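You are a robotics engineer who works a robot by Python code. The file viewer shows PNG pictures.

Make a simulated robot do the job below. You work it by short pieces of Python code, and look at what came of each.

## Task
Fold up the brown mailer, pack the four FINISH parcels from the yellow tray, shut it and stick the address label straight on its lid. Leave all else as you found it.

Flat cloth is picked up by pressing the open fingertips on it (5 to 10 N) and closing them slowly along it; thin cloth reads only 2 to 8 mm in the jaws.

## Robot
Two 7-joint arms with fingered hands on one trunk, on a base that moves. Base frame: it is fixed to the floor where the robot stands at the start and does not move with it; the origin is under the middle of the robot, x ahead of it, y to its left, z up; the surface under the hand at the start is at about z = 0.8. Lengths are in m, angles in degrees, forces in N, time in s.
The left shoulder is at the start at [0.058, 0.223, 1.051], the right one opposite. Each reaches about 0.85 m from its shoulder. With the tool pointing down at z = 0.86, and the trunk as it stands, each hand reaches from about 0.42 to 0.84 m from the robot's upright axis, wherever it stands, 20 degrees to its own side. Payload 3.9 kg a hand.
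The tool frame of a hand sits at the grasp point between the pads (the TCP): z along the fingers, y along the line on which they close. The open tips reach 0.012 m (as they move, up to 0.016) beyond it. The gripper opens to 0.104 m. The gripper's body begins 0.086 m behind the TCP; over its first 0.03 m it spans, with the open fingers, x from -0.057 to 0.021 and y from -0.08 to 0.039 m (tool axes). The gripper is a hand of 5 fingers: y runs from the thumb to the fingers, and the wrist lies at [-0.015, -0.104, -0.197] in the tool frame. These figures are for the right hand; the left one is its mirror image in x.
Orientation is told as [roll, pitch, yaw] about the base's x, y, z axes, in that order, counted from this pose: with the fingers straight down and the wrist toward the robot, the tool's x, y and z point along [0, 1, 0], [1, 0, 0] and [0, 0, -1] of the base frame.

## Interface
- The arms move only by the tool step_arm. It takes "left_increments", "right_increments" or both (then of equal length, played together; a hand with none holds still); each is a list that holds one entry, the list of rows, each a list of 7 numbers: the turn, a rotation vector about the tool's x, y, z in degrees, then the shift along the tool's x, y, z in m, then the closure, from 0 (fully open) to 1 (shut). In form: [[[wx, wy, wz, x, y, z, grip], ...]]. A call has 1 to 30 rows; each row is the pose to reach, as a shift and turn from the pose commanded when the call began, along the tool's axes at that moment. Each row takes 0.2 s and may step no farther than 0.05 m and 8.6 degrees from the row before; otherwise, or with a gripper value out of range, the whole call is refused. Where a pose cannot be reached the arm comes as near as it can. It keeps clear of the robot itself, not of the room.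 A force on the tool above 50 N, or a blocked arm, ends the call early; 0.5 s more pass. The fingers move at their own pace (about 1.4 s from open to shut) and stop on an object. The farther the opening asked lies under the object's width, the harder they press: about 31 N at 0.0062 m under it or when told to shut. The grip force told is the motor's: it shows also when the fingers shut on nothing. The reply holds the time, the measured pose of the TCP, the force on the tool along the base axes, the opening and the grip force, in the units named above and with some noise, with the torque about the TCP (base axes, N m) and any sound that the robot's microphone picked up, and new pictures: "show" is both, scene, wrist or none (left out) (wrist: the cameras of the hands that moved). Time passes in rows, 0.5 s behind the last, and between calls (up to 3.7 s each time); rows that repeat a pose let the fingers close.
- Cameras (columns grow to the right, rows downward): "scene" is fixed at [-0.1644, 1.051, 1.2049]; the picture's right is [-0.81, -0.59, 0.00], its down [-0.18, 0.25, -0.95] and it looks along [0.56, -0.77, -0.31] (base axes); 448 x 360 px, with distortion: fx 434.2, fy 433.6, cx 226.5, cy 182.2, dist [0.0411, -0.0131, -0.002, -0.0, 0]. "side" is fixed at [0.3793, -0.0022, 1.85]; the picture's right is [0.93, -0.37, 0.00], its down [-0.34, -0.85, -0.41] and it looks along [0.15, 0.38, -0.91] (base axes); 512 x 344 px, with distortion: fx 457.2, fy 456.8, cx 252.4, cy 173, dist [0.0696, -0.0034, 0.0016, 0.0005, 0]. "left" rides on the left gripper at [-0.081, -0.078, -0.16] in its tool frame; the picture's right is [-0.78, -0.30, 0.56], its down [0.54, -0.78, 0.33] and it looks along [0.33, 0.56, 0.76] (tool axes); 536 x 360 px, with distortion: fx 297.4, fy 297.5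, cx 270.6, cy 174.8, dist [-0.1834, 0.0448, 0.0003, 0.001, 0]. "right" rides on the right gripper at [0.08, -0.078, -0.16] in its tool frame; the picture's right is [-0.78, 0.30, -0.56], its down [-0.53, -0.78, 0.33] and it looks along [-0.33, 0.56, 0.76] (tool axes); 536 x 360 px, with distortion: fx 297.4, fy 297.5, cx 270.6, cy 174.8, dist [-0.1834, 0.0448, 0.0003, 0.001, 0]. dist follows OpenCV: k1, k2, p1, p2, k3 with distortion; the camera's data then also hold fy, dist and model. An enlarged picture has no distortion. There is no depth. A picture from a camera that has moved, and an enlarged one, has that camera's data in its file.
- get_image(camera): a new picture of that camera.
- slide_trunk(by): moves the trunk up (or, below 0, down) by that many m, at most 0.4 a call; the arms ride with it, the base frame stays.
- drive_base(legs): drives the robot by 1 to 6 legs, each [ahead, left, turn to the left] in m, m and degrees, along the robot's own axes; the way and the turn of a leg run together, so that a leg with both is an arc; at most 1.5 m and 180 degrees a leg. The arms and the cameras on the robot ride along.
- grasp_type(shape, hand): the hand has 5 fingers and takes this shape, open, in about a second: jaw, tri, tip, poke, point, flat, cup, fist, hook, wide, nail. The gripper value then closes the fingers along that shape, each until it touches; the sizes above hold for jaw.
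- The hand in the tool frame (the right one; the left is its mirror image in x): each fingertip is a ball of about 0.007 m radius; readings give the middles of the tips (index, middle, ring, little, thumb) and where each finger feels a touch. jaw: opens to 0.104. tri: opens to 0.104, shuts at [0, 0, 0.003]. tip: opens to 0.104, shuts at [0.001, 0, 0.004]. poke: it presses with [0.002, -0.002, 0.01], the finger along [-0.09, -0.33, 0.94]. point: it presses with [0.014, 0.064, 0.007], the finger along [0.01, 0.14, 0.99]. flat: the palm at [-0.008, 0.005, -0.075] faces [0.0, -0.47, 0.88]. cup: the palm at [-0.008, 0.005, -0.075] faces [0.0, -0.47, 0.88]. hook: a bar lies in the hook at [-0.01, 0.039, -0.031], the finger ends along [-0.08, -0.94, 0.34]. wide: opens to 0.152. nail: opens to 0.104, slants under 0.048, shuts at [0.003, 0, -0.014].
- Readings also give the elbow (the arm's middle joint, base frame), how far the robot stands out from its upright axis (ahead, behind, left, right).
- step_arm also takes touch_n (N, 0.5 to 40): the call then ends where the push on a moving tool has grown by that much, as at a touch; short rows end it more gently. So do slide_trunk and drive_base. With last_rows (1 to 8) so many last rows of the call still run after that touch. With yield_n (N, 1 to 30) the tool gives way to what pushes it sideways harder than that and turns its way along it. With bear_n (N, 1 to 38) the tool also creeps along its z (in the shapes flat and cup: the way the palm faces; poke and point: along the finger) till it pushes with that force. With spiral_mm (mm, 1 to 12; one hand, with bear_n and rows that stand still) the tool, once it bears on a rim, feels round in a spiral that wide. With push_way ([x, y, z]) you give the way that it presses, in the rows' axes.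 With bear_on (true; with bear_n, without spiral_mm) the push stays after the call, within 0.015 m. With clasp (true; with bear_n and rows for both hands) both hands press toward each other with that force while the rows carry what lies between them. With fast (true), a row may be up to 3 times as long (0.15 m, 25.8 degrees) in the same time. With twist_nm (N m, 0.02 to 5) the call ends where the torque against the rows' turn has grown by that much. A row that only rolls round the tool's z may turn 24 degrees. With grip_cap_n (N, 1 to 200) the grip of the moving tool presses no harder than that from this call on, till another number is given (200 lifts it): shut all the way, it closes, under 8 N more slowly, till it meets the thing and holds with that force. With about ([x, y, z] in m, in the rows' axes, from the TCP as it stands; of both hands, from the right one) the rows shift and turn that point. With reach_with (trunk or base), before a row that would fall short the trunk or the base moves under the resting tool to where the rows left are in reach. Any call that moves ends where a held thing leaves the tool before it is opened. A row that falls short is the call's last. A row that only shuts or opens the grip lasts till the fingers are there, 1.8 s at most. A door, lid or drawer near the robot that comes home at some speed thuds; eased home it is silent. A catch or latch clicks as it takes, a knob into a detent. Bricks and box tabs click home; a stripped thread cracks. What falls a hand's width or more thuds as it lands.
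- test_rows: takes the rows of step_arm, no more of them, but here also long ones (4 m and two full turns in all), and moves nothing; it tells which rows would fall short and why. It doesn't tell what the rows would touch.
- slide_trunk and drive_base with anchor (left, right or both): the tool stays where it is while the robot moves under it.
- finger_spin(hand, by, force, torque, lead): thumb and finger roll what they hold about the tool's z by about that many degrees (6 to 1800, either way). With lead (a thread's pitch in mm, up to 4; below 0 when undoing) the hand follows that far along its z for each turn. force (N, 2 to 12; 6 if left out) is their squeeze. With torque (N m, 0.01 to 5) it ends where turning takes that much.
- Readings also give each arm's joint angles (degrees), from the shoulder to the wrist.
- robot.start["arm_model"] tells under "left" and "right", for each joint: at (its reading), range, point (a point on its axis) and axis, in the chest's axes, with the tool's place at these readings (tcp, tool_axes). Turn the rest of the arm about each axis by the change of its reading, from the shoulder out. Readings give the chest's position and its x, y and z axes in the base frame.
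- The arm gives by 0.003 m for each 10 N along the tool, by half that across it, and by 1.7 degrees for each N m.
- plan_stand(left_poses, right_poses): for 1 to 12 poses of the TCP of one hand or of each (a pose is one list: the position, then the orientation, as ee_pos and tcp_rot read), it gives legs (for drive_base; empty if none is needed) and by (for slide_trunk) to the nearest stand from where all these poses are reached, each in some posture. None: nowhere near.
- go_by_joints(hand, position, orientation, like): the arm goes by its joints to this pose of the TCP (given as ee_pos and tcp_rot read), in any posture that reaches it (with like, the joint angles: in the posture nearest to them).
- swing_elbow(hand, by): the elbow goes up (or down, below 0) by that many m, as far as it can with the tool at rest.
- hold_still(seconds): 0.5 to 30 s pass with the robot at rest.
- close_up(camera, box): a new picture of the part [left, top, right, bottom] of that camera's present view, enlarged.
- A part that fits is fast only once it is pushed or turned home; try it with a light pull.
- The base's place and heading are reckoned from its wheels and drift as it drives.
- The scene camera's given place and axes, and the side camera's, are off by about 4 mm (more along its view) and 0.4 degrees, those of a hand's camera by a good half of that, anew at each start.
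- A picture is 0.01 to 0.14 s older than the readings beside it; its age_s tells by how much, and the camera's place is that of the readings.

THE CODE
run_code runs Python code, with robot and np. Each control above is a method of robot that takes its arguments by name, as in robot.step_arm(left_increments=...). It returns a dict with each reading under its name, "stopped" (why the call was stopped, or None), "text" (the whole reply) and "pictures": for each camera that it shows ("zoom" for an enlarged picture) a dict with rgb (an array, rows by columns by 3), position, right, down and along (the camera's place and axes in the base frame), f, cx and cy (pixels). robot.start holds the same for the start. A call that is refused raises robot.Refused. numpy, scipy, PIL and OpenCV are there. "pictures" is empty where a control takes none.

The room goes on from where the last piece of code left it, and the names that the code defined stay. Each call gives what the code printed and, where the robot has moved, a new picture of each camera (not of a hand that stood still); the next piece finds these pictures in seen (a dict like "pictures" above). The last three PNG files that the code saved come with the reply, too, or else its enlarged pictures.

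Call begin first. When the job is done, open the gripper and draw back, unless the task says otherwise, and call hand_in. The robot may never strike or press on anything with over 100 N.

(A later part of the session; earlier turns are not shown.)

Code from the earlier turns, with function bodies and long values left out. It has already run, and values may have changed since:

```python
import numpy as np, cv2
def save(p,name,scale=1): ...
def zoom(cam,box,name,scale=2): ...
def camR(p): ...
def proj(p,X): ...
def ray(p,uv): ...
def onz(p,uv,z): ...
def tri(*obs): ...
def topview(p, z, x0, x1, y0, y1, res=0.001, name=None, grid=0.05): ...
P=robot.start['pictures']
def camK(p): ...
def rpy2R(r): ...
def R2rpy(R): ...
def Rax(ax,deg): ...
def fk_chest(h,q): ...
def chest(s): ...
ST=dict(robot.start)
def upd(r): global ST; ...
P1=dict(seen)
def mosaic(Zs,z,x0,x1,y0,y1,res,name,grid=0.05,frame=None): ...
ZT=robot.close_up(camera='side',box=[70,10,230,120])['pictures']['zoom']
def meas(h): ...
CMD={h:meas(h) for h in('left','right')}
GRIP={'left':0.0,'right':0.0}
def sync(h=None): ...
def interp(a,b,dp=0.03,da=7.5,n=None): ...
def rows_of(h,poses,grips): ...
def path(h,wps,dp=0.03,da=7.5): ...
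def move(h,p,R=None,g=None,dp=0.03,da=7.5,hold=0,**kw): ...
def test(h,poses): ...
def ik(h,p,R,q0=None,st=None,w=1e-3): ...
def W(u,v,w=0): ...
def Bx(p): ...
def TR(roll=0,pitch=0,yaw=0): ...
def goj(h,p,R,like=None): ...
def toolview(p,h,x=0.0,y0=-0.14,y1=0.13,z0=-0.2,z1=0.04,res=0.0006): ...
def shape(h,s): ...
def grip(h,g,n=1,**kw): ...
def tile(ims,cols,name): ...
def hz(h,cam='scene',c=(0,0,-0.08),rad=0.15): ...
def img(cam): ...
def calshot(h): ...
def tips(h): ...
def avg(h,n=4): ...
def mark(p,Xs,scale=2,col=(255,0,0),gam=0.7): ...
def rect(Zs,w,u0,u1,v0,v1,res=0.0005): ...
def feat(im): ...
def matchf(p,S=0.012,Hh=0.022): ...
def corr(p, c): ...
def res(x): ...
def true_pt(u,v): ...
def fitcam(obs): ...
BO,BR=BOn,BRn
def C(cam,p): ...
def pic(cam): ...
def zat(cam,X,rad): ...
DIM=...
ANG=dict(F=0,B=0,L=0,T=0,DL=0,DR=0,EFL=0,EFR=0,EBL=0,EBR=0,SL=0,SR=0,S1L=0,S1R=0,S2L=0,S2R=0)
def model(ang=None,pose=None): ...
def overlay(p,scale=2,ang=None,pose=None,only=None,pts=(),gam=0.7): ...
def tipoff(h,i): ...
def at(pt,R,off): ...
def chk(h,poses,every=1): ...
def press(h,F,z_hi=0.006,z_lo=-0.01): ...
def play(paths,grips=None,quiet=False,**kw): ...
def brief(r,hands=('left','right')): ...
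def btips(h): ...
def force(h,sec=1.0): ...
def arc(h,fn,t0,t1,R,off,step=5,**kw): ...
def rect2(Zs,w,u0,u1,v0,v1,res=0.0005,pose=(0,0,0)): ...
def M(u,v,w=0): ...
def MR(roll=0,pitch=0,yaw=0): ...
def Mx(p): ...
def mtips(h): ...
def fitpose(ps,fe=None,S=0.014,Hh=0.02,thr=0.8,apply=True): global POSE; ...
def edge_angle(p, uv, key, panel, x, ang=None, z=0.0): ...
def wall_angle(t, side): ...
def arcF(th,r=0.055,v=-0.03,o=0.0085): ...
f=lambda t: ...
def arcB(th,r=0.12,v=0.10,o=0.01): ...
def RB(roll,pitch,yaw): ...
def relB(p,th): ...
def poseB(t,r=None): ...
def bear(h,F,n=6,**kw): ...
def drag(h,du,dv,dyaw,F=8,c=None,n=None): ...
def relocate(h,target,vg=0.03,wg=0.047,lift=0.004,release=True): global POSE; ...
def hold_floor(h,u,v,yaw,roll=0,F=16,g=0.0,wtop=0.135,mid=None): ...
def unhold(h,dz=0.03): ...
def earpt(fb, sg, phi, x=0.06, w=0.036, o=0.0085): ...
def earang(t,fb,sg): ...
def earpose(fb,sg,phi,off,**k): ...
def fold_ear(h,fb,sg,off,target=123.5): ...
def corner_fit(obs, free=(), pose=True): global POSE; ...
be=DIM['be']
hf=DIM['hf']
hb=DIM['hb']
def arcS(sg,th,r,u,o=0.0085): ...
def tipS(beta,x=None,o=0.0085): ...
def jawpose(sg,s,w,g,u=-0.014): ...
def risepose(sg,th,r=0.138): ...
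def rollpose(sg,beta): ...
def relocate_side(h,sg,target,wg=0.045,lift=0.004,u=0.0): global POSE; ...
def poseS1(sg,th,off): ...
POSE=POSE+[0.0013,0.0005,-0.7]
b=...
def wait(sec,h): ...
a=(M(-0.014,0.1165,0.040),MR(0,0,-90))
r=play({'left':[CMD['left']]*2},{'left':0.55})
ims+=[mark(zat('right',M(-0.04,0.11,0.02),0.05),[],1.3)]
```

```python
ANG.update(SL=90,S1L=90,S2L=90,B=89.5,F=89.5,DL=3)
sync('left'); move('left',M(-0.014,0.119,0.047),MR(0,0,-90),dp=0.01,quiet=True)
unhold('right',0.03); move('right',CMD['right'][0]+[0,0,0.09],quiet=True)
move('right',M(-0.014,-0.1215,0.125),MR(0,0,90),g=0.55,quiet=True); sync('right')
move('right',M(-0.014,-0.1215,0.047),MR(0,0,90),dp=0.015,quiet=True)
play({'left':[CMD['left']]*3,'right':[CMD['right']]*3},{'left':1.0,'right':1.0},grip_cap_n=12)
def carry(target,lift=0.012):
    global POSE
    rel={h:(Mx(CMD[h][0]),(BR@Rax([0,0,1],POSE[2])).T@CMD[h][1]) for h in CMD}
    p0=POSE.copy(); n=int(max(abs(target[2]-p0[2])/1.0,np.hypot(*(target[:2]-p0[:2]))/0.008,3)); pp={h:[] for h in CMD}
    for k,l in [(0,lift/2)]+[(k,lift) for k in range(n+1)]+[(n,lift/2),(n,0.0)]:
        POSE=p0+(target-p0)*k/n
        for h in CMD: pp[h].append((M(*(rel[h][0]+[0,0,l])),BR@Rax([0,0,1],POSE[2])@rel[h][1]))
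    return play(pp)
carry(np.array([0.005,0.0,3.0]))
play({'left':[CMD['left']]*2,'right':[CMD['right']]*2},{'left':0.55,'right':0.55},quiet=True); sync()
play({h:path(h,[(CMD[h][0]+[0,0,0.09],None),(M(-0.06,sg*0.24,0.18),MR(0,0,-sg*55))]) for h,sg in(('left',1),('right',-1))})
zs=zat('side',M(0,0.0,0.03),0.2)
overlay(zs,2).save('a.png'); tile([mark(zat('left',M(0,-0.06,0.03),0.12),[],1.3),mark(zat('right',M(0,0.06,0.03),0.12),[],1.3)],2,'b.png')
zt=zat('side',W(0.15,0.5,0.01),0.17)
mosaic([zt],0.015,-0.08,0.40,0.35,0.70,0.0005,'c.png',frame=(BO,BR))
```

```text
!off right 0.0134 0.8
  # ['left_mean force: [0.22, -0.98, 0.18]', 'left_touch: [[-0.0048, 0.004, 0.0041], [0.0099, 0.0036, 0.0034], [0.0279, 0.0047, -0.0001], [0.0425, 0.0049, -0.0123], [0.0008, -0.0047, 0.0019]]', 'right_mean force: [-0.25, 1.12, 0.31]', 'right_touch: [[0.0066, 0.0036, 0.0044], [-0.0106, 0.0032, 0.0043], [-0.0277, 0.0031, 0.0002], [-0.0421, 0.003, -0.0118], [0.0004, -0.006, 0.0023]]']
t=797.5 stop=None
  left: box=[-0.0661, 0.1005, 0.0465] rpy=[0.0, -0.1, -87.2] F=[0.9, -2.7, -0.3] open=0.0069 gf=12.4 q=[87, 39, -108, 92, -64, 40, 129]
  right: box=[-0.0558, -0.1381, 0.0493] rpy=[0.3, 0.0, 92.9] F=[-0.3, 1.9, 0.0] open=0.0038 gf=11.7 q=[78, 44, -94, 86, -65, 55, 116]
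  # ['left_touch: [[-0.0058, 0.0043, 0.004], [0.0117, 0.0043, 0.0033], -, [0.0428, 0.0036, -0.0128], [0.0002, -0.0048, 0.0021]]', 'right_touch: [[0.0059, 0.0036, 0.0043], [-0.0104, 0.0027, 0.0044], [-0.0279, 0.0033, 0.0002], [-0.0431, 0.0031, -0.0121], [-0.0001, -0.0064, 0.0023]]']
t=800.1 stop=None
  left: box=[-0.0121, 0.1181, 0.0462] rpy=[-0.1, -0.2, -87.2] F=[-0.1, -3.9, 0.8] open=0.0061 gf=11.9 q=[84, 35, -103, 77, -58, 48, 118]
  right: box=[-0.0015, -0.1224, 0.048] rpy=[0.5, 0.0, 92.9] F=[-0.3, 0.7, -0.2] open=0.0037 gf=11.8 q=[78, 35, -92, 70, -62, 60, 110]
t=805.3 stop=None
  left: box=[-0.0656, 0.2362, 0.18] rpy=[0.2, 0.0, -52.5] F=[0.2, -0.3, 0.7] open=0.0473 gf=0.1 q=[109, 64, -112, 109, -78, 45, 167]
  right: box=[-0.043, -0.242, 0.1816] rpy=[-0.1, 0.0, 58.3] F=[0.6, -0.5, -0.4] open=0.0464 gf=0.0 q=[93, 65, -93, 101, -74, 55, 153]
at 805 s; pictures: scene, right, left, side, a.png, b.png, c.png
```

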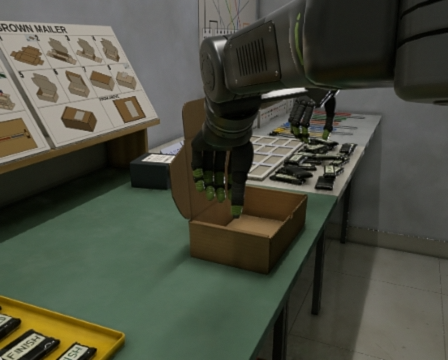

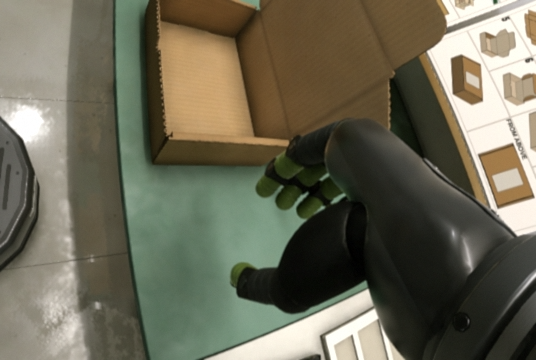

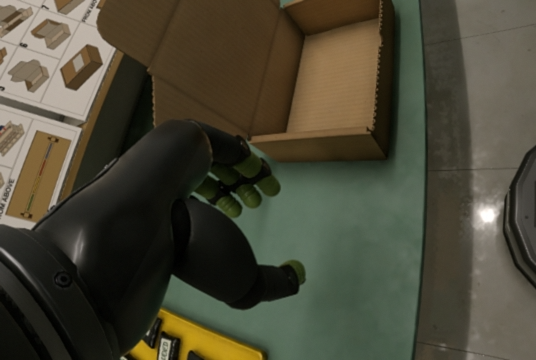

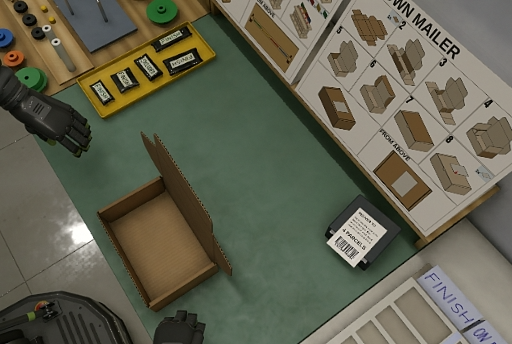

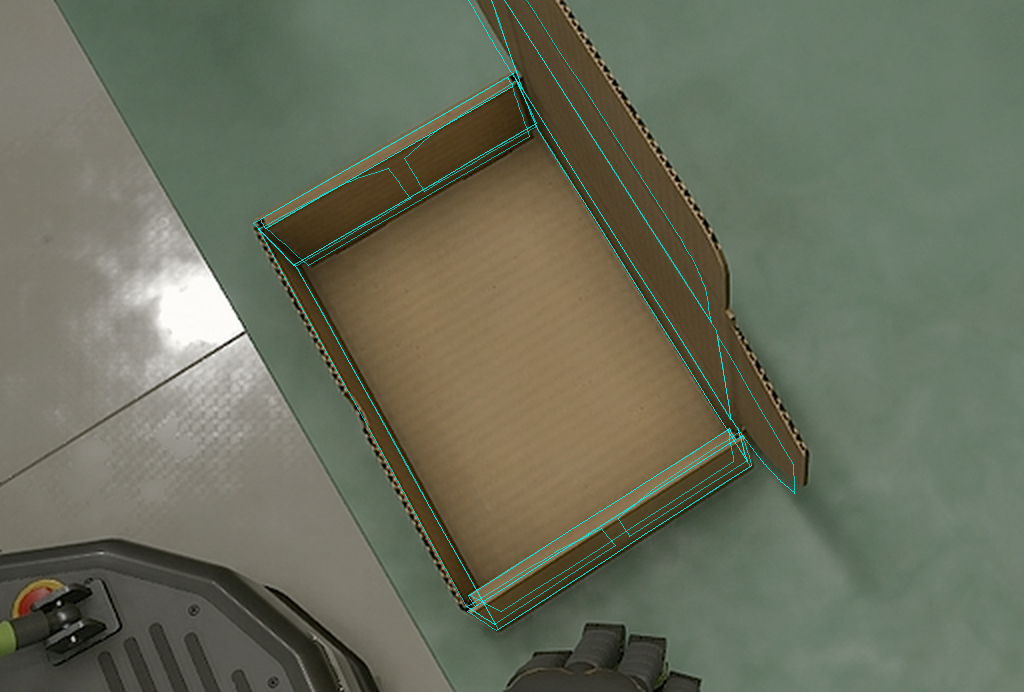

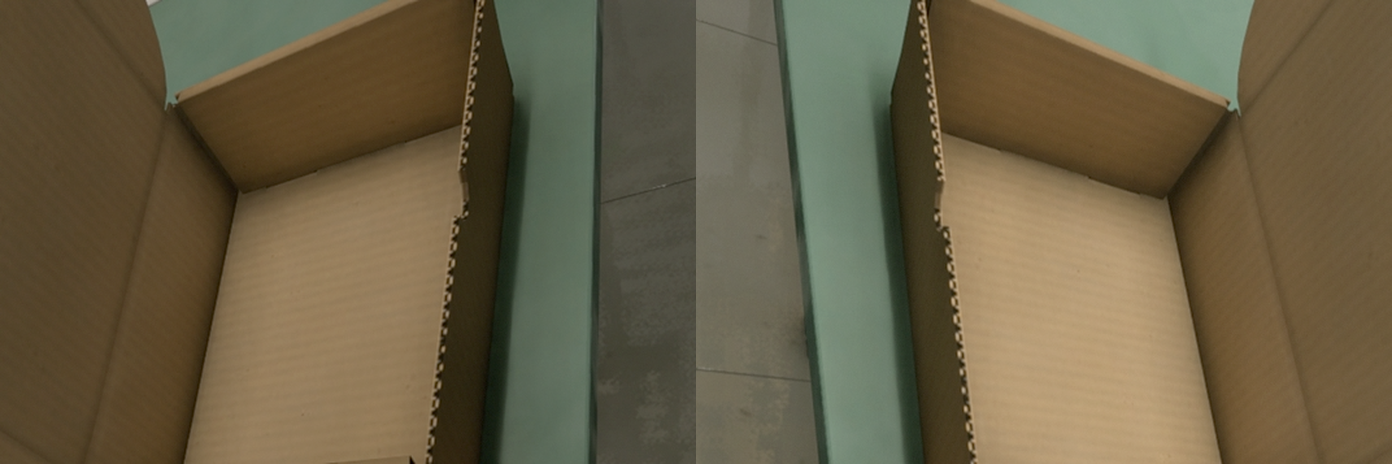

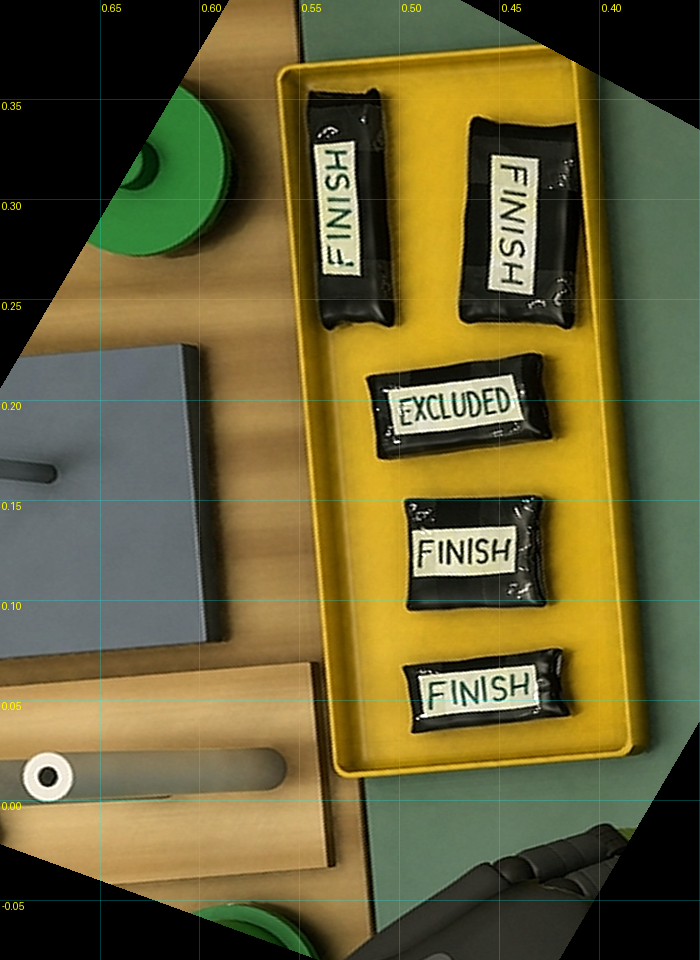

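```python
corner_fit([(zs,'F',(hf,-be,0),(257/2,225/2)),(zs,'F',(hf,be,0),(465/2,606/2)),(zs,'B',(hb,be,0),(518/2,75/2)),(zs,'B',(hb,-be,0),(744/2,432/2))],free=('F',))
sync()
play({'left':path('left',[(W(-0.12,0.33,0.33),TR(0,0,-55))]),'right':path('right',[(W(-0.12,-0.36,0.33),TR(0,0,55))])})
goj('left',W(-0.14,0.33,0.33),TR(0,0,-10),[70,60,-50,110,70,-85,30])
goj('right',W(-0.20,-0.48,0.30),TR(0,0,0),[70,70,-50,110,70,-85,30])
```

```text
[7.300e-03 1.000e-04 2.708e+00] {'F': np.float64(87.7)} [ 0.6  0.9 -0.1  0.   1.   0.6 -1.4 -1.3]
t=808.0 stop=None
  left: box=[-0.1209, 0.3285, 0.3334] rpy=[-0.1, 0.2, -54.4] F=[-0.7, 0.4, 0.4] open=0.0473 gf=0.0 q=[123, 78, -99, 106, -62, 75, 156]
  right: box=[-0.1192, -0.3607, 0.3283] rpy=[0.0, 0.0, 55.1] F=[-0.5, -0.4, -0.9] open=0.0464 gf=0.1 q=[106, 81, -80, 100, -63, 82, 148]
t=812.5 stop=None
  left: box=[-0.1403, 0.3301, 0.331] rpy=[-0.2, 0.0, -10.0] F=[-0.1, -0.5, -0.9] open=0.0474 gf=0.2 q=[74, 78, -38, 124, 85, -90, 34]
  q [73.8, 77.7, -38.0, 124.5, 85.3, -89.8, 33.6] [-0.422  0.55   0.37 ]
t=817.6 stop=None
  right: box=[-0.2007, -0.4807, 0.2989] rpy=[0.0, 0.0, 0.2] F=[-0.3, -0.5, -0.3] open=0.0467 gf=0.0 q=[62, 115, -49, 117, 101, -60, 9]
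  q [62.2, 114.6, -48.8, 117.4, 101.4, -59.9, 9.3] [-0.603 -0.521  0.459]
at 818 s; pictures: scene, right, left, side
```

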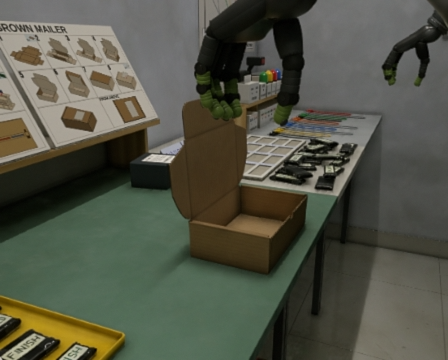

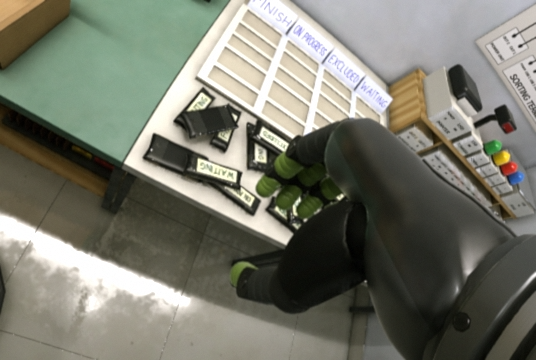

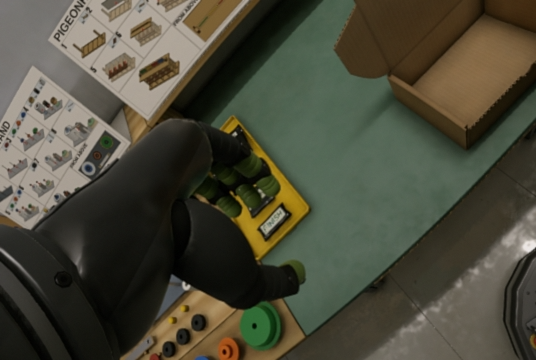

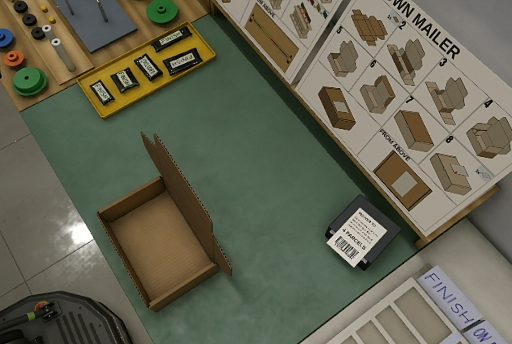

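```python
r=upd(robot.drive_base(legs=[[0,0.17,0],[0.115,0,0]])); sync(); brief(r); xy=r['robot x, y, heading']; print(xy,Bx([xy[0],xy[1],0.8]))
shape('left','tri')
views=[]
for p,R in [(W(0.05,0.60,0.24),TR(0,0,15)),(W(0.16,0.56,0.20),TR(0,-5,10))]:
    move('left',p,R); upd(robot.hold_still(seconds=0.5)); views.append(pic('left'))
zt=zat('side',W(0.15,0.5,0.01),0.17)
tile([mark(v,[],1.3) for v in views],2,'a.png')
I1=mosaic([views[0]],0.015,-0.02,0.40,0.37,0.60,0.0005,None,frame=(BO,BR)); I2=mosaic([views[1]],0.015,-0.02,0.40,0.37,0.60,0.0005,None,frame=(BO,BR)); I3=mosaic([C('side',ZT)],0.015,-0.02,0.40,0.37,0.60,0.0005,None,frame=(BO,BR))
tile([I1,I2,I3],3,'b.png')
```

```text
t=820.7 stop=None
  left: box=[-0.0306, 0.4969, 0.331] rpy=[0.1, -0.1, -10.1] F=[-0.1, 0.1, -0.7] open=0.0474 gf=0.0 q=[73, 78, -38, 125, 85, -90, 34]
  right: box=[-0.0904, -0.31, 0.3009] rpy=[0.0, -0.1, 0.1] F=[-0.2, -0.5, 0.5] open=0.0467 gf=0.0 q=[62, 115, -49, 117, 101, -60, 9]
[-0.152, 0.4581, 8.3] [-0.41296677  0.17793561  0.        ]
t=823.4 stop=None
  left: box=[0.0489, 0.5992, 0.2366] rpy=[0.1, 0.2, 14.8] F=[0.2, 1.1, -0.1] open=0.103 gf=0.0 q=[60, 78, -45, 111, 64, -79, 44]
t=825.4 stop=None
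  left: box=[0.1627, 0.5607, 0.1976] rpy=[0.3, -4.7, 9.9] F=[-0.9, 0.5, 0.4] open=0.103 gf=0.1 q=[63, 59, -50, 94, 51, -72, 38]
at 826 s; pictures: scene, right, left, side, a.png, b.png
```

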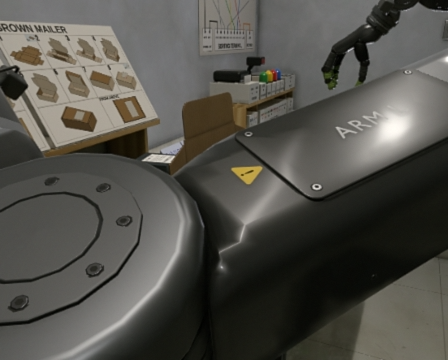

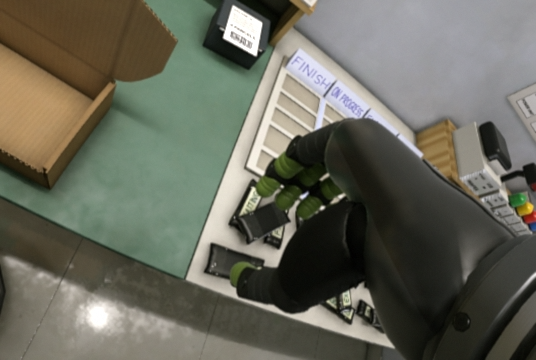

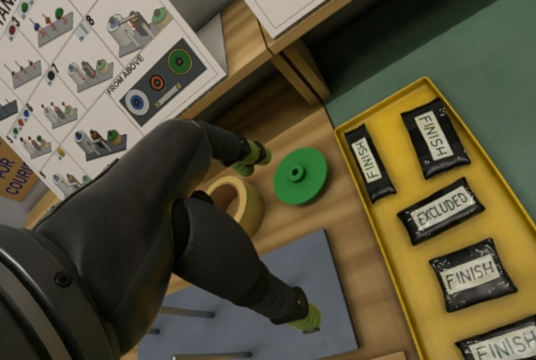

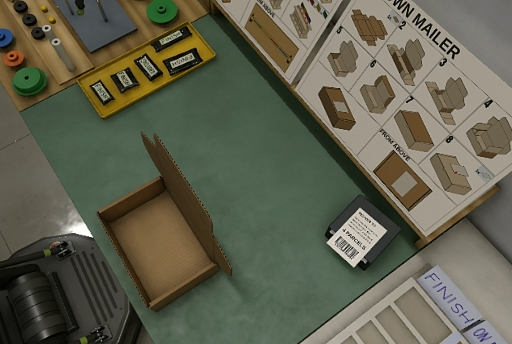

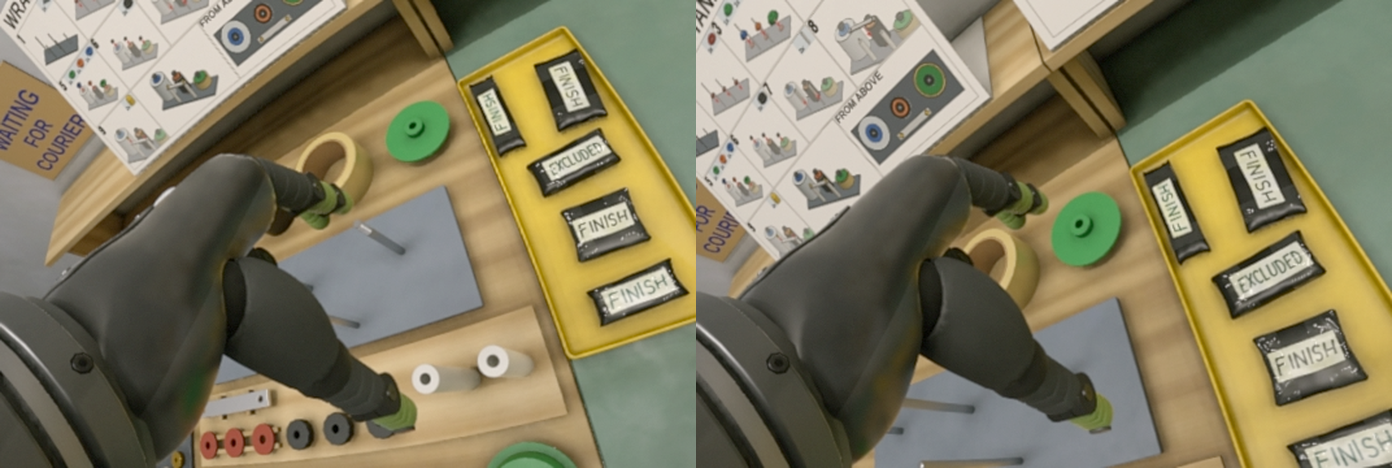

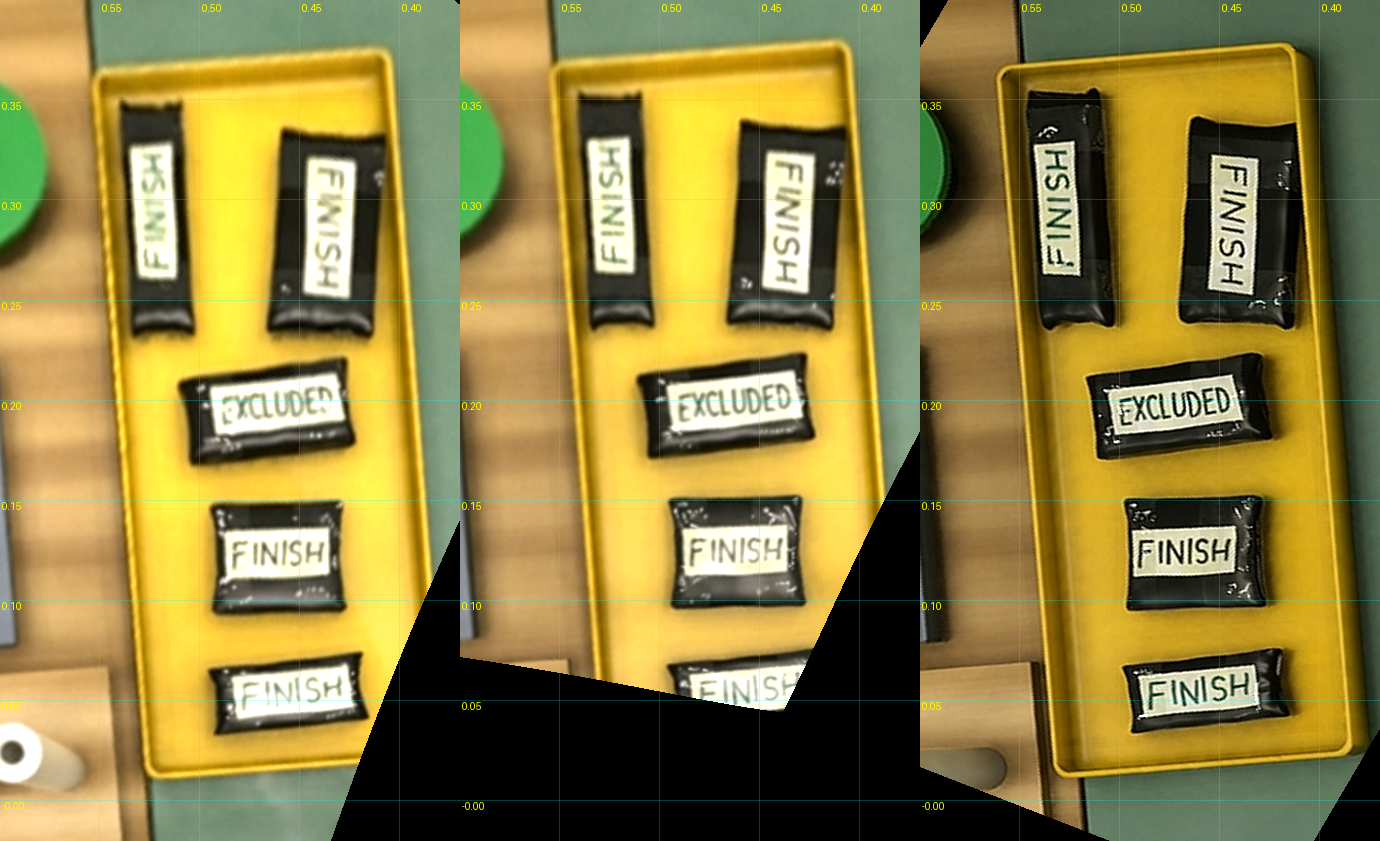

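```python
ps=C('side',seen['side'])
for nm,obs in [('peg1',[(views[0],(490/1.3,361/1.3)),(ps,(55.3,41.8))]),('peg2',[(views[0],(426/1.3,379/1.3)),(ps,(46.5,29))]),
  ('shelf corner',[(views[1],((1051-696)/1.3,49/1.3)),(ps,(205,1))]),('tray corner',[(views[0],(562/1.3,27/1.3)),(ps,(215.5,55.5))]),('tray near left',[(views[0],(572/1.3,358/1.3)),(ps,(76.5,79.5))])]:
    X,e=tri(*obs); print(nm,Bx(X).round(3),np.round(e,4))
pl0=C('left',P['left'])
o,v=ray(views[0],(361/1.3,227/1.3)); b=onz(views[0],(402/1.3,251/1.3),0.81); print('rod base',Bx(b).round(3)); t=np.dot(b[:2]-o[:2],v[:2])/np.dot(v[:2],v[:2]); print('rod top',Bx(o+v*t).round(3))
# board lower edge near the tray: from scene and side
psn=C('scene',P1['scene'])
for a,b in [((50,150),(293,84)),((158,120),(425,238))]:
    X,e=tri((psn,a),(C('side',P1['side']),b)); print('board',Bx(X).round(3),np.round(e,4))
for nm,(u,v) in dict(P1=(0.055,0.4555),P2=(0.123,0.461),P3=(0.286,0.436),P4=(0.294,0.521)).items():
    best=[]
    for w_ in np.arange(0.012,0.032,0.001):
        a,_=rect2([views[0]],w_,u-0.018,u+0.018,v-0.012,v+0.012); b,_=rect2([C('side',ZT)],w_,u-0.018,u+0.018,v-0.012,v+0.012)
        best.append((np.corrcoef(cv2.GaussianBlur(a[...,1].astype(float),(0,0),1.5).ravel(),cv2.GaussianBlur(b[...,1].astype(float),(0,0),1.5).ravel())[0,1],w_))
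    print(nm,np.round(max(best),3))
```

```text
peg1 [0.015 0.571 0.122] [0.0002 0.0002]
peg2 [0.01  0.62  0.122] [0. 0.]
shelf corner [0.412 0.528 0.142] [0.0328 0.0328]
tray corner [0.375 0.41  0.015] [0.0017 0.0017]
tray near left [0.012 0.524 0.021] [0.0008 0.0008]
rod base [0.164 0.672 0.01 ]
rod top [0.163 0.673 0.099]
board [0.439 0.131 0.172] [0.0036 0.0036]
board [ 0.47  -0.305  0.167] [0.0011 0.0011]
P1 [0.794 0.012]
P2 [0.869 0.012]
P3 [0.557 0.024]
P4 [0.834 0.025]
at 826 s; pictures: none, as the robot has not moved
```

```python
def gopen(o): return float(np.clip(1-o/0.104,0,1))
sync('left')
Rp=TR(0,0,5)
move('left',W(0.057,0.456,0.13),Rp,g=gopen(0.042),quiet=True); sync('left')
move('left',W(0.057,0.456,0.045),Rp,dp=0.015); sync('left'); move('left',W(0.057,0.456,0.04),Rp,quiet=True); print(btips('left'))
a=mark(zat('left',W(0.057,0.456,0.02),0.07),[Bx_ for Bx_ in [t*[1,1,0]+[0,0,0.82] for t in tips('left')[[0,1,4]]]],1.3)
r=move('left',W(0.057,0.456,0.0155),Rp,dp=0.003,touch_n=3); print(btips('left'))
b=mark(zat('left',W(0.057,0.456,0.02),0.07),[],1.3); tile([a,b],2,'a.png')
```

```text
t=829.9 stop=None
  left: box=[0.0588, 0.4566, 0.0444] rpy=[-0.2, 0.0, 5.4] F=[-0.4, 0.6, 0.4] open=0.0421 gf=0.0 q=[44, 60, -59, 113, 34, -67, 60]
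[[0.0852 0.4505 0.0374]
 [0.0842 0.4674 0.0363]
 [0.0483 0.4804 0.0947]
 [0.0462 0.491  0.1026]
 [0.0281 0.4536 0.0378]]
  # ['left_touch: [-, -, -, -, [0.0001, -0.037, 0.001]]']
t=833.3 stop=None
  left: box=[0.0571, 0.457, 0.0173] rpy=[0.4, 0.1, 4.7] F=[0.6, -0.5, 1.4] open=0.0416 gf=0.1 q=[42, 58, -60, 111, 31, -64, 60]
[[0.0854 0.4515 0.0139]
 [0.0845 0.4684 0.0128]
 [0.0486 0.4814 0.0712]
 [0.0464 0.492  0.0791]
 [0.03   0.4548 0.0143]]
at 833 s; pictures: scene, left, side, a.png
```

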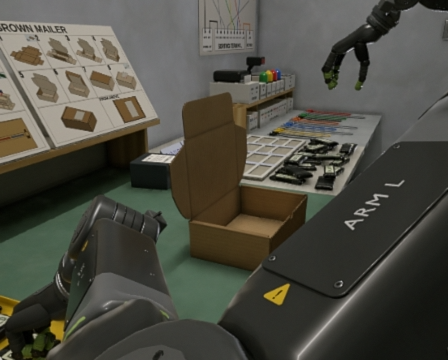

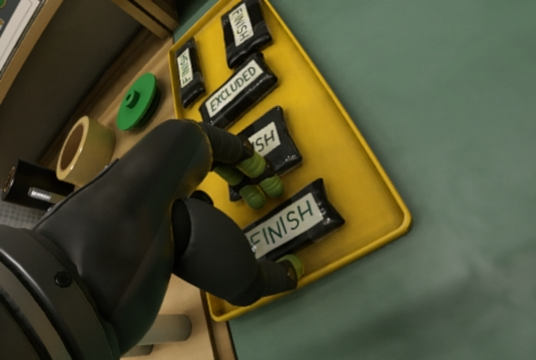

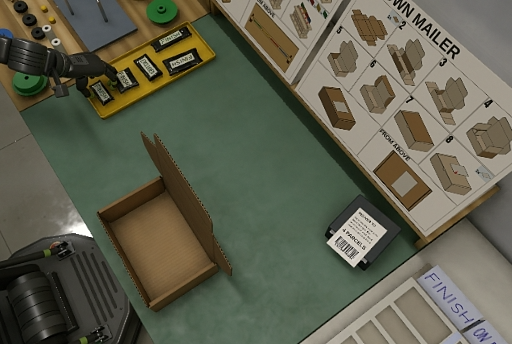

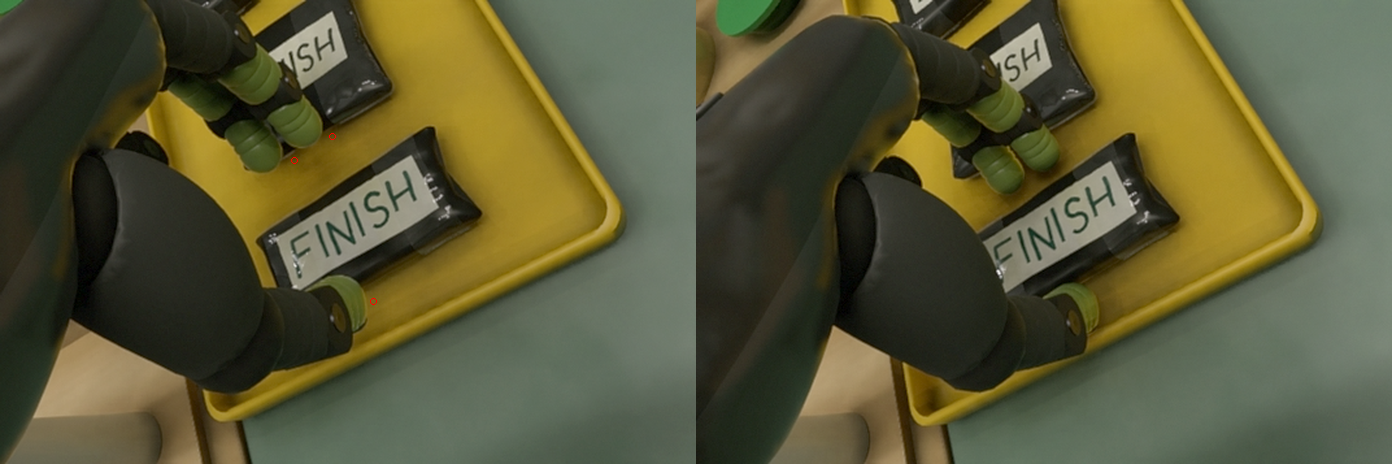

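```python
r=move('left',W(0.0595,0.456,0.0125),Rp,dp=0.002,touch_n=3); print(btips('left'))
r=grip('left',1.0,3,grip_cap_n=10); print(btips('left'))
r=move('left',CMD['left'][0]+[0,0,0.05],dp=0.008); print(force('left'))
mark(zat('left',CMD['left'][0],0.07),[],1.6).save('a.png')
```

```text
# ['left_touch: [-, -, -, -, [-0.0023, -0.0365, 0.007]]']
t=834.3 stop=stopped in row 2 (left hand): the force on the tool changed by as much
  left: box=[0.0574, 0.4566, 0.017] rpy=[0.3, 0.2, 4.8] F=[0.7, 0.5, 0.1] open=0.0416 gf=0.0 q=[42, 58, -60, 111, 31, -64, 60]
[[0.0857 0.4512 0.0136]
 [0.0847 0.4681 0.0124]
 [0.0489 0.4811 0.0709]
 [0.0467 0.4917 0.0787]
 [0.0291 0.4545 0.0141]]
  # ['left_mean force: [0.21, -0.21, 0.75]', 'left_touch: [[-0.0077, 0.017, 0.0038], [0.0081, 0.0171, 0.0038], -, -, [-0.0002, -0.017, 0.0032]]']
t=835.7 stop=None
  left: box=[0.057, 0.4568, 0.0169] rpy=[0.4, 0.1, 4.8] F=[0.3, 0.8, 0.4] open=0.0297 gf=9.6 q=[42, 58, -60, 111, 31, -64, 60]
[[0.0794 0.4506 0.0136]
 [0.0782 0.4677 0.0132]
 [0.0483 0.4809 0.0755]
 [0.0455 0.4911 0.0823]
 [0.0356 0.455  0.0143]]
  # ['left_touch: [[-0.0079, 0.0161, 0.0041], [0.0089, 0.0157, 0.0045], -, -, [-0.0001, -0.0173, 0.003]]']
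t=837.6 stop=None
  left: box=[0.0576, 0.4573, 0.0659] rpy=[0.4, 0.1, 4.8] F=[-0.1, -0.8, 0.1] open=0.0285 gf=9.9 q=[46, 60, -57, 115, 36, -70, 58]
[ 0.07753059  0.12037029 -0.38      ]
at 839 s; pictures: scene, left, side, a.png
```

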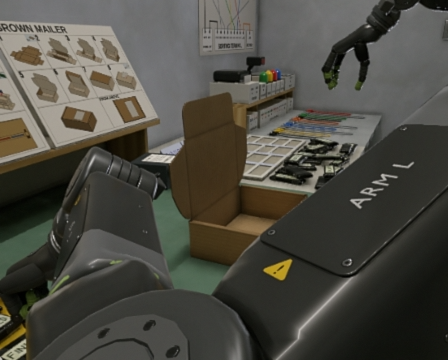

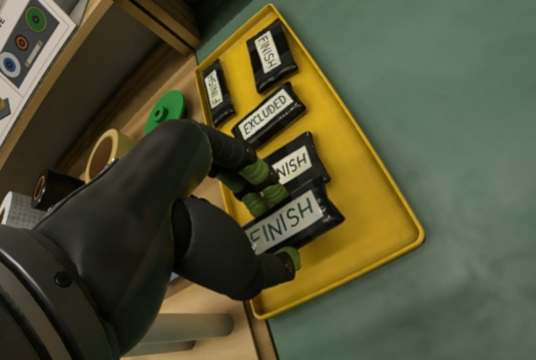

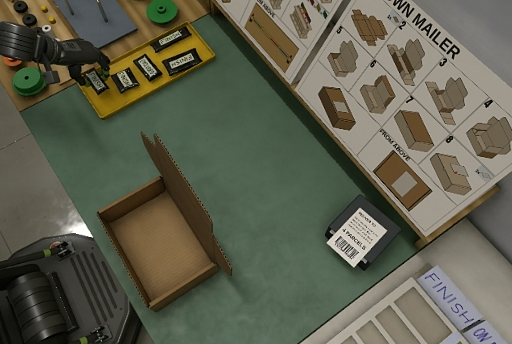

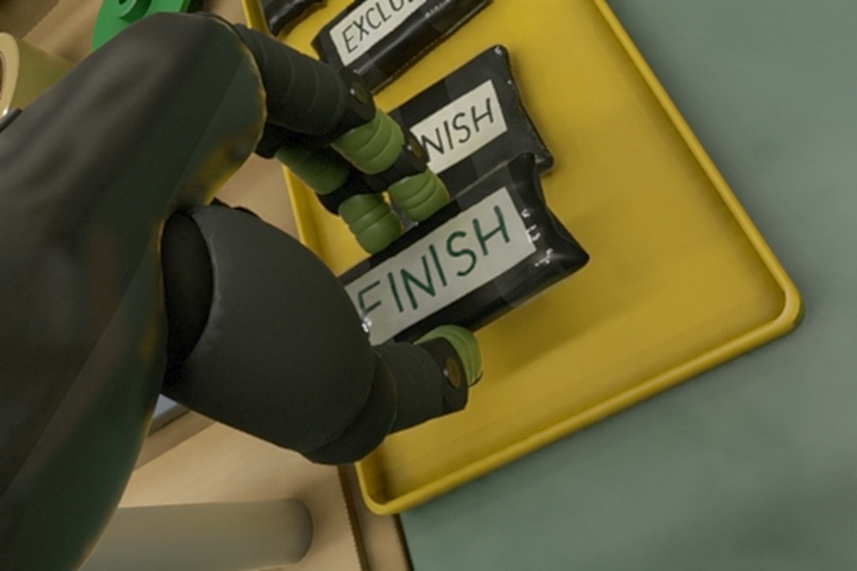

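```python
sync('left'); Rq=MR(0,0,-3)
wp=[(W(0.02,0.42,0.13),TR(0,0,0)),(M(-0.01,0.2,0.135),Rq),(M(0.02,0.05,0.125),Rq),(M(0.026,0.05,0.05),Rq)]
chk('left',wp); t=test('left',wp+[(M(0.028,0.05,0.015),Rq)]); print(t)
if 'short' not in t:
    play({'left':path('left',wp[:3],dp=0.025)}); sync('left')
    a=overlay(pic('left'),1.3)
    play({'left':path('left',wp[3:],dp=0.01)},touch_n=4)
    r=move('left',M(0.028,0.05,0.012),Rq,dp=0.003,touch_n=2.5); print(mtips('left'))
    b=overlay(pic('left'),1.3); tile([a,b],2,'a.png')
```

```text
[0.02 0.42 0.13] [ 51.  62. -54. 127.  43. -79.  58.] 0.0 0.0 elb [-0.26  0.68  0.28] wr [-0.08  0.44  0.33]
    [-0.012  0.199  0.135] [  59.   21.  -69.  123.   29. -108.   77.] 0.0 0.0 elb [-0.13  0.5   0.23] wr [-0.12  0.21  0.33]
    [0.025 0.051 0.125] [  64.   -4.  -74.   93.   24. -103.   78.] 0.0 0.0 elb [-0.1   0.36  0.24] wr [-0.08  0.07  0.32]
    [0.031 0.051 0.05 ] [ 58.  -2. -79.  88.  19. -94.  80.] 0.0 0.0 elb [-0.12  0.36  0.21] wr [-0.07  0.07  0.25]
every row is in reach
left fingertips at the last pose, as now bent (base frame): [[0.328, 0.389, 0.813], [0.326, 0.406, 0.813], [0.299, 0.419, 0.883], [0.295, 0.43, 0.888], [0.284, 0.391, 0.814]]
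  # ['left_touch: [[-0.0074, 0.016, 0.0047], [0.0093, 0.016, 0.005], -, -, [-0.0001, -0.0175, 0.0034]]']
t=843.3 stop=None
  left: box=[0.0248, 0.0502, 0.1268] rpy=[-0.1, -0.1, -0.2] F=[0.5, 0.1, -1.1] open=0.0281 gf=9.9 q=[70, -2, -79, 94, 31, -101, 84]
  # ['left_touch: [[-0.0089, 0.0156, 0.0042], [0.0083, 0.0158, 0.0046], -, -, [-0.0006, -0.0168, 0.004]]']
t=847.2 stop=None
  left: box=[0.0294, 0.052, 0.0507] rpy=[-0.1, -0.1, -0.2] F=[-0.3, 0.1, 0.0] open=0.0281 gf=10.0 q=[68, -1, -89, 89, 29, -90, 89]
  # ['left_touch: [[-0.0087, 0.0156, 0.005], [0.009, 0.0165, 0.0046], -, -, [0.0005, -0.0175, 0.0039]]']
t=850.5 stop=stopped in row 13 (left hand): the force on the tool changed by as muc
  left: box=[0.0317, 0.0509, 0.0154] rpy=[-0.1, -0.1, -0.2] F=[-0.2, 0.7, 0.6] open=0.028 gf=9.8 q=[65, -2, -92, 85, 26, -86, 90]
[[0.0468 0.0402 0.0117]
 [0.0484 0.0574 0.0115]
 [0.0236 0.0743 0.0806]
 [0.0226 0.0872 0.0861]
 [0.0046 0.0507 0.0127]]
at 851 s; pictures: scene, left, side, a.png
```

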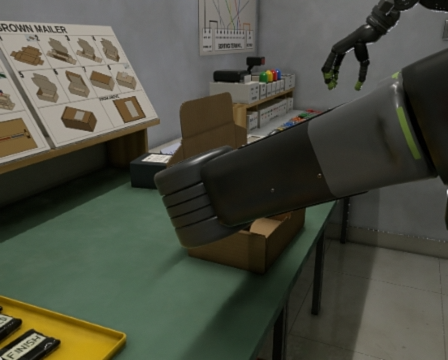

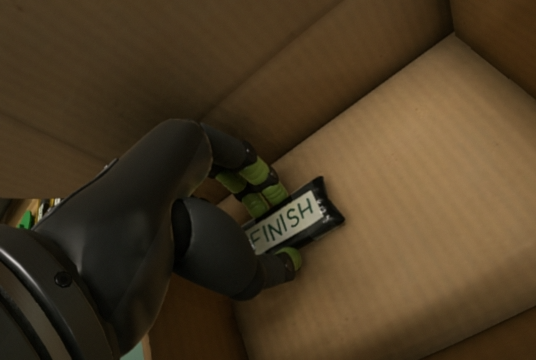

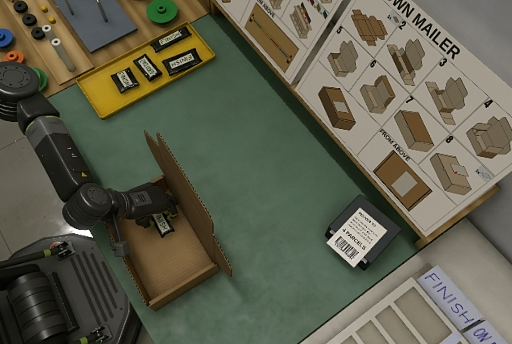

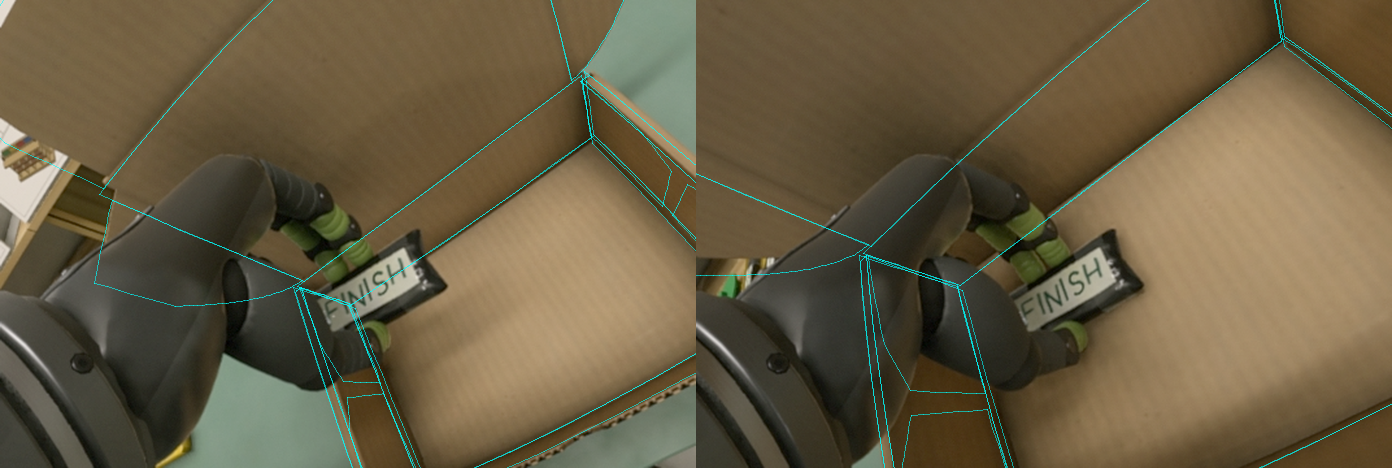

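```python
grip('left',gopen(0.038),2,quiet=True); sync('left')
move('left',M(0.026,0.05,0.05),Rq,dp=0.01,quiet=True)
move('left',M(-0.016,0.05,0.05),Rq,g=0.95,dp=0.01,hold=3,quiet=True); sync('left')
move('left',M(-0.016,0.05,0.017),Rq,dp=0.006,touch_n=3,quiet=True)
move('left',M(0.023,0.05,0.017),Rq,dp=0.005,touch_n=3)
move('left',M(0.01,0.05,0.02),Rq,dp=0.007,quiet=True)
move('left',M(0.0,0.05,0.135),Rq,dp=0.02,quiet=True); sync('left')
a=overlay(pic('left'),1.3)
Rp=TR(0,0,0)
play({'left':path('left',[(M(-0.01,0.2,0.135),Rq),(W(0.03,0.42,0.13),Rp),(W(0.119,0.461,0.10),Rp)],dp=0.03)},{'left':gopen(0.068)}); sync('left')
move('left',W(0.119,0.461,0.042),Rp,dp=0.015); print(btips('left'))
b=mark(zat('left',W(0.12,0.461,0.02),0.08),[t*[1,1,0]+[0,0,0.815] for t in tips('left')[[0,1,4]]],1.3)
tile([a,b],2,'a.png')
```

```text
t=859.2 stop=None
  left: box=[0.028, 0.0512, 0.0165] rpy=[0.4, 0.1, -0.2] F=[-1.0, -0.4, 0.4] open=0.0035 gf=0.0 q=[65, -2, -92, 86, 26, -87, 90]
t=866.0 stop=None
  left: box=[0.1167, 0.4625, 0.1026] rpy=[-0.1, 0.2, 0.2] F=[0.2, 0.4, 0.0] open=0.0701 gf=0.1 q=[77, 59, -86, 103, 51, -59, 54]
t=867.4 stop=None
  left: box=[0.1203, 0.4601, 0.0421] rpy=[0.3, -0.2, 0.1] F=[0.3, -0.6, 0.3] open=0.0701 gf=0.1 q=[71, 57, -89, 99, 44, -52, 59]
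[[0.1616 0.4507 0.0367]
 [0.1617 0.4689 0.0385]
 [0.1133 0.4843 0.0972]
 [0.1127 0.4959 0.1043]
 [0.0774 0.4598 0.0396]]
at 867 s; pictures: scene, left, side, a.png
```

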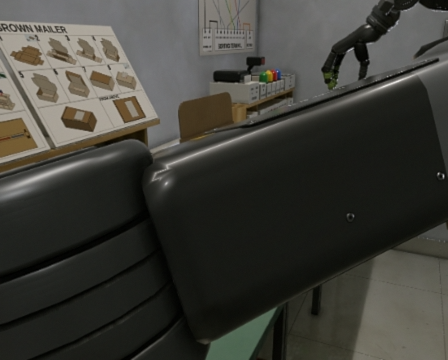

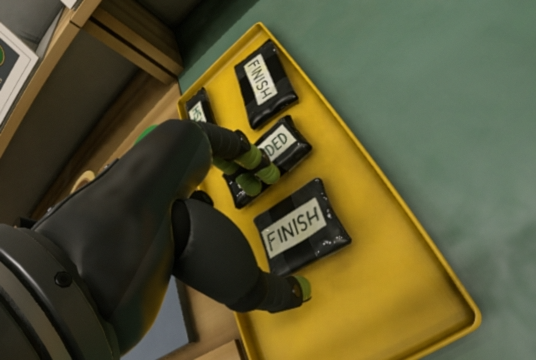

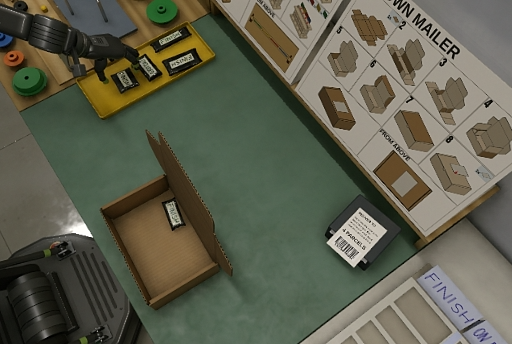

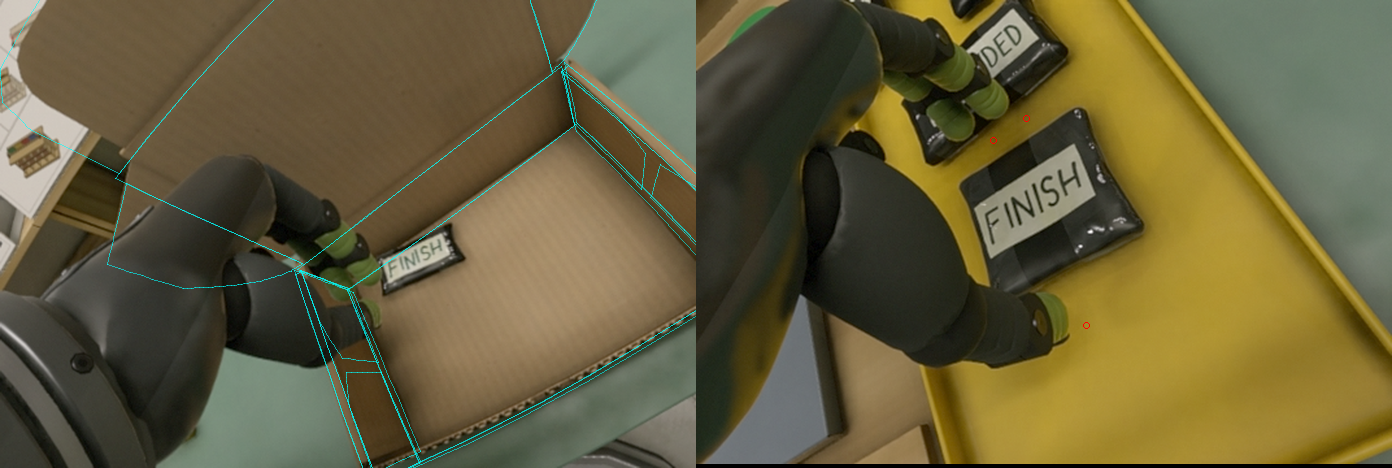

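```python
print(POSE, ANG, DIM)
print(Bx(CMD['left'][0]), GRIP)
print(btips('left'))
ps=pic('side'); pc=pic('scene'); pl=pic('left')
from PIL import Image
Image.fromarray(ps['rgb']).resize((1024,688)).save('a.png')
Image.fromarray(pl['rgb']).resize((1072,720)).save('b.png')
Image.fromarray(pc['rgb']).resize((896,720)).save('c.png')
```

```text
[7.27235442e-03 5.98561887e-05 2.70804539e+00] {'F': np.float64(87.67754078281772), 'B': 89.5, 'L': -2, 'T': 0, 'DL': 3, 'DR': 0, 'EFL': 90, 'EFR': 90, 'EBL': 90, 'EBR': 90, 'SL': 90, 'SR': 90, 'S1L': 90, 'S1R': 90, 'S2L': 90, 'S2R': 90} {'a': 0.0799, 'b': 0.1236, 'hf': 0.0724, 'hb': 0.0739, 'be': 0.1206, 'ear': 0.0754, 'lid': 0.1548, 'bl': 0.1131, 'tuck': 0.0683, 'bt': 0.1085, 'hs': 0.0744, 'strip': 0.0065, 'hi': 0.0714}
[0.119 0.461 0.042] {'left': 0.34615384615384603, 'right': 0.55}
[[0.1616 0.4507 0.0367]
 [0.1617 0.4689 0.0385]
 [0.1133 0.4843 0.0972]
 [0.1127 0.4959 0.1043]
 [0.0774 0.4598 0.0396]]
at 867 s; pictures: a.png, b.png, c.png
```

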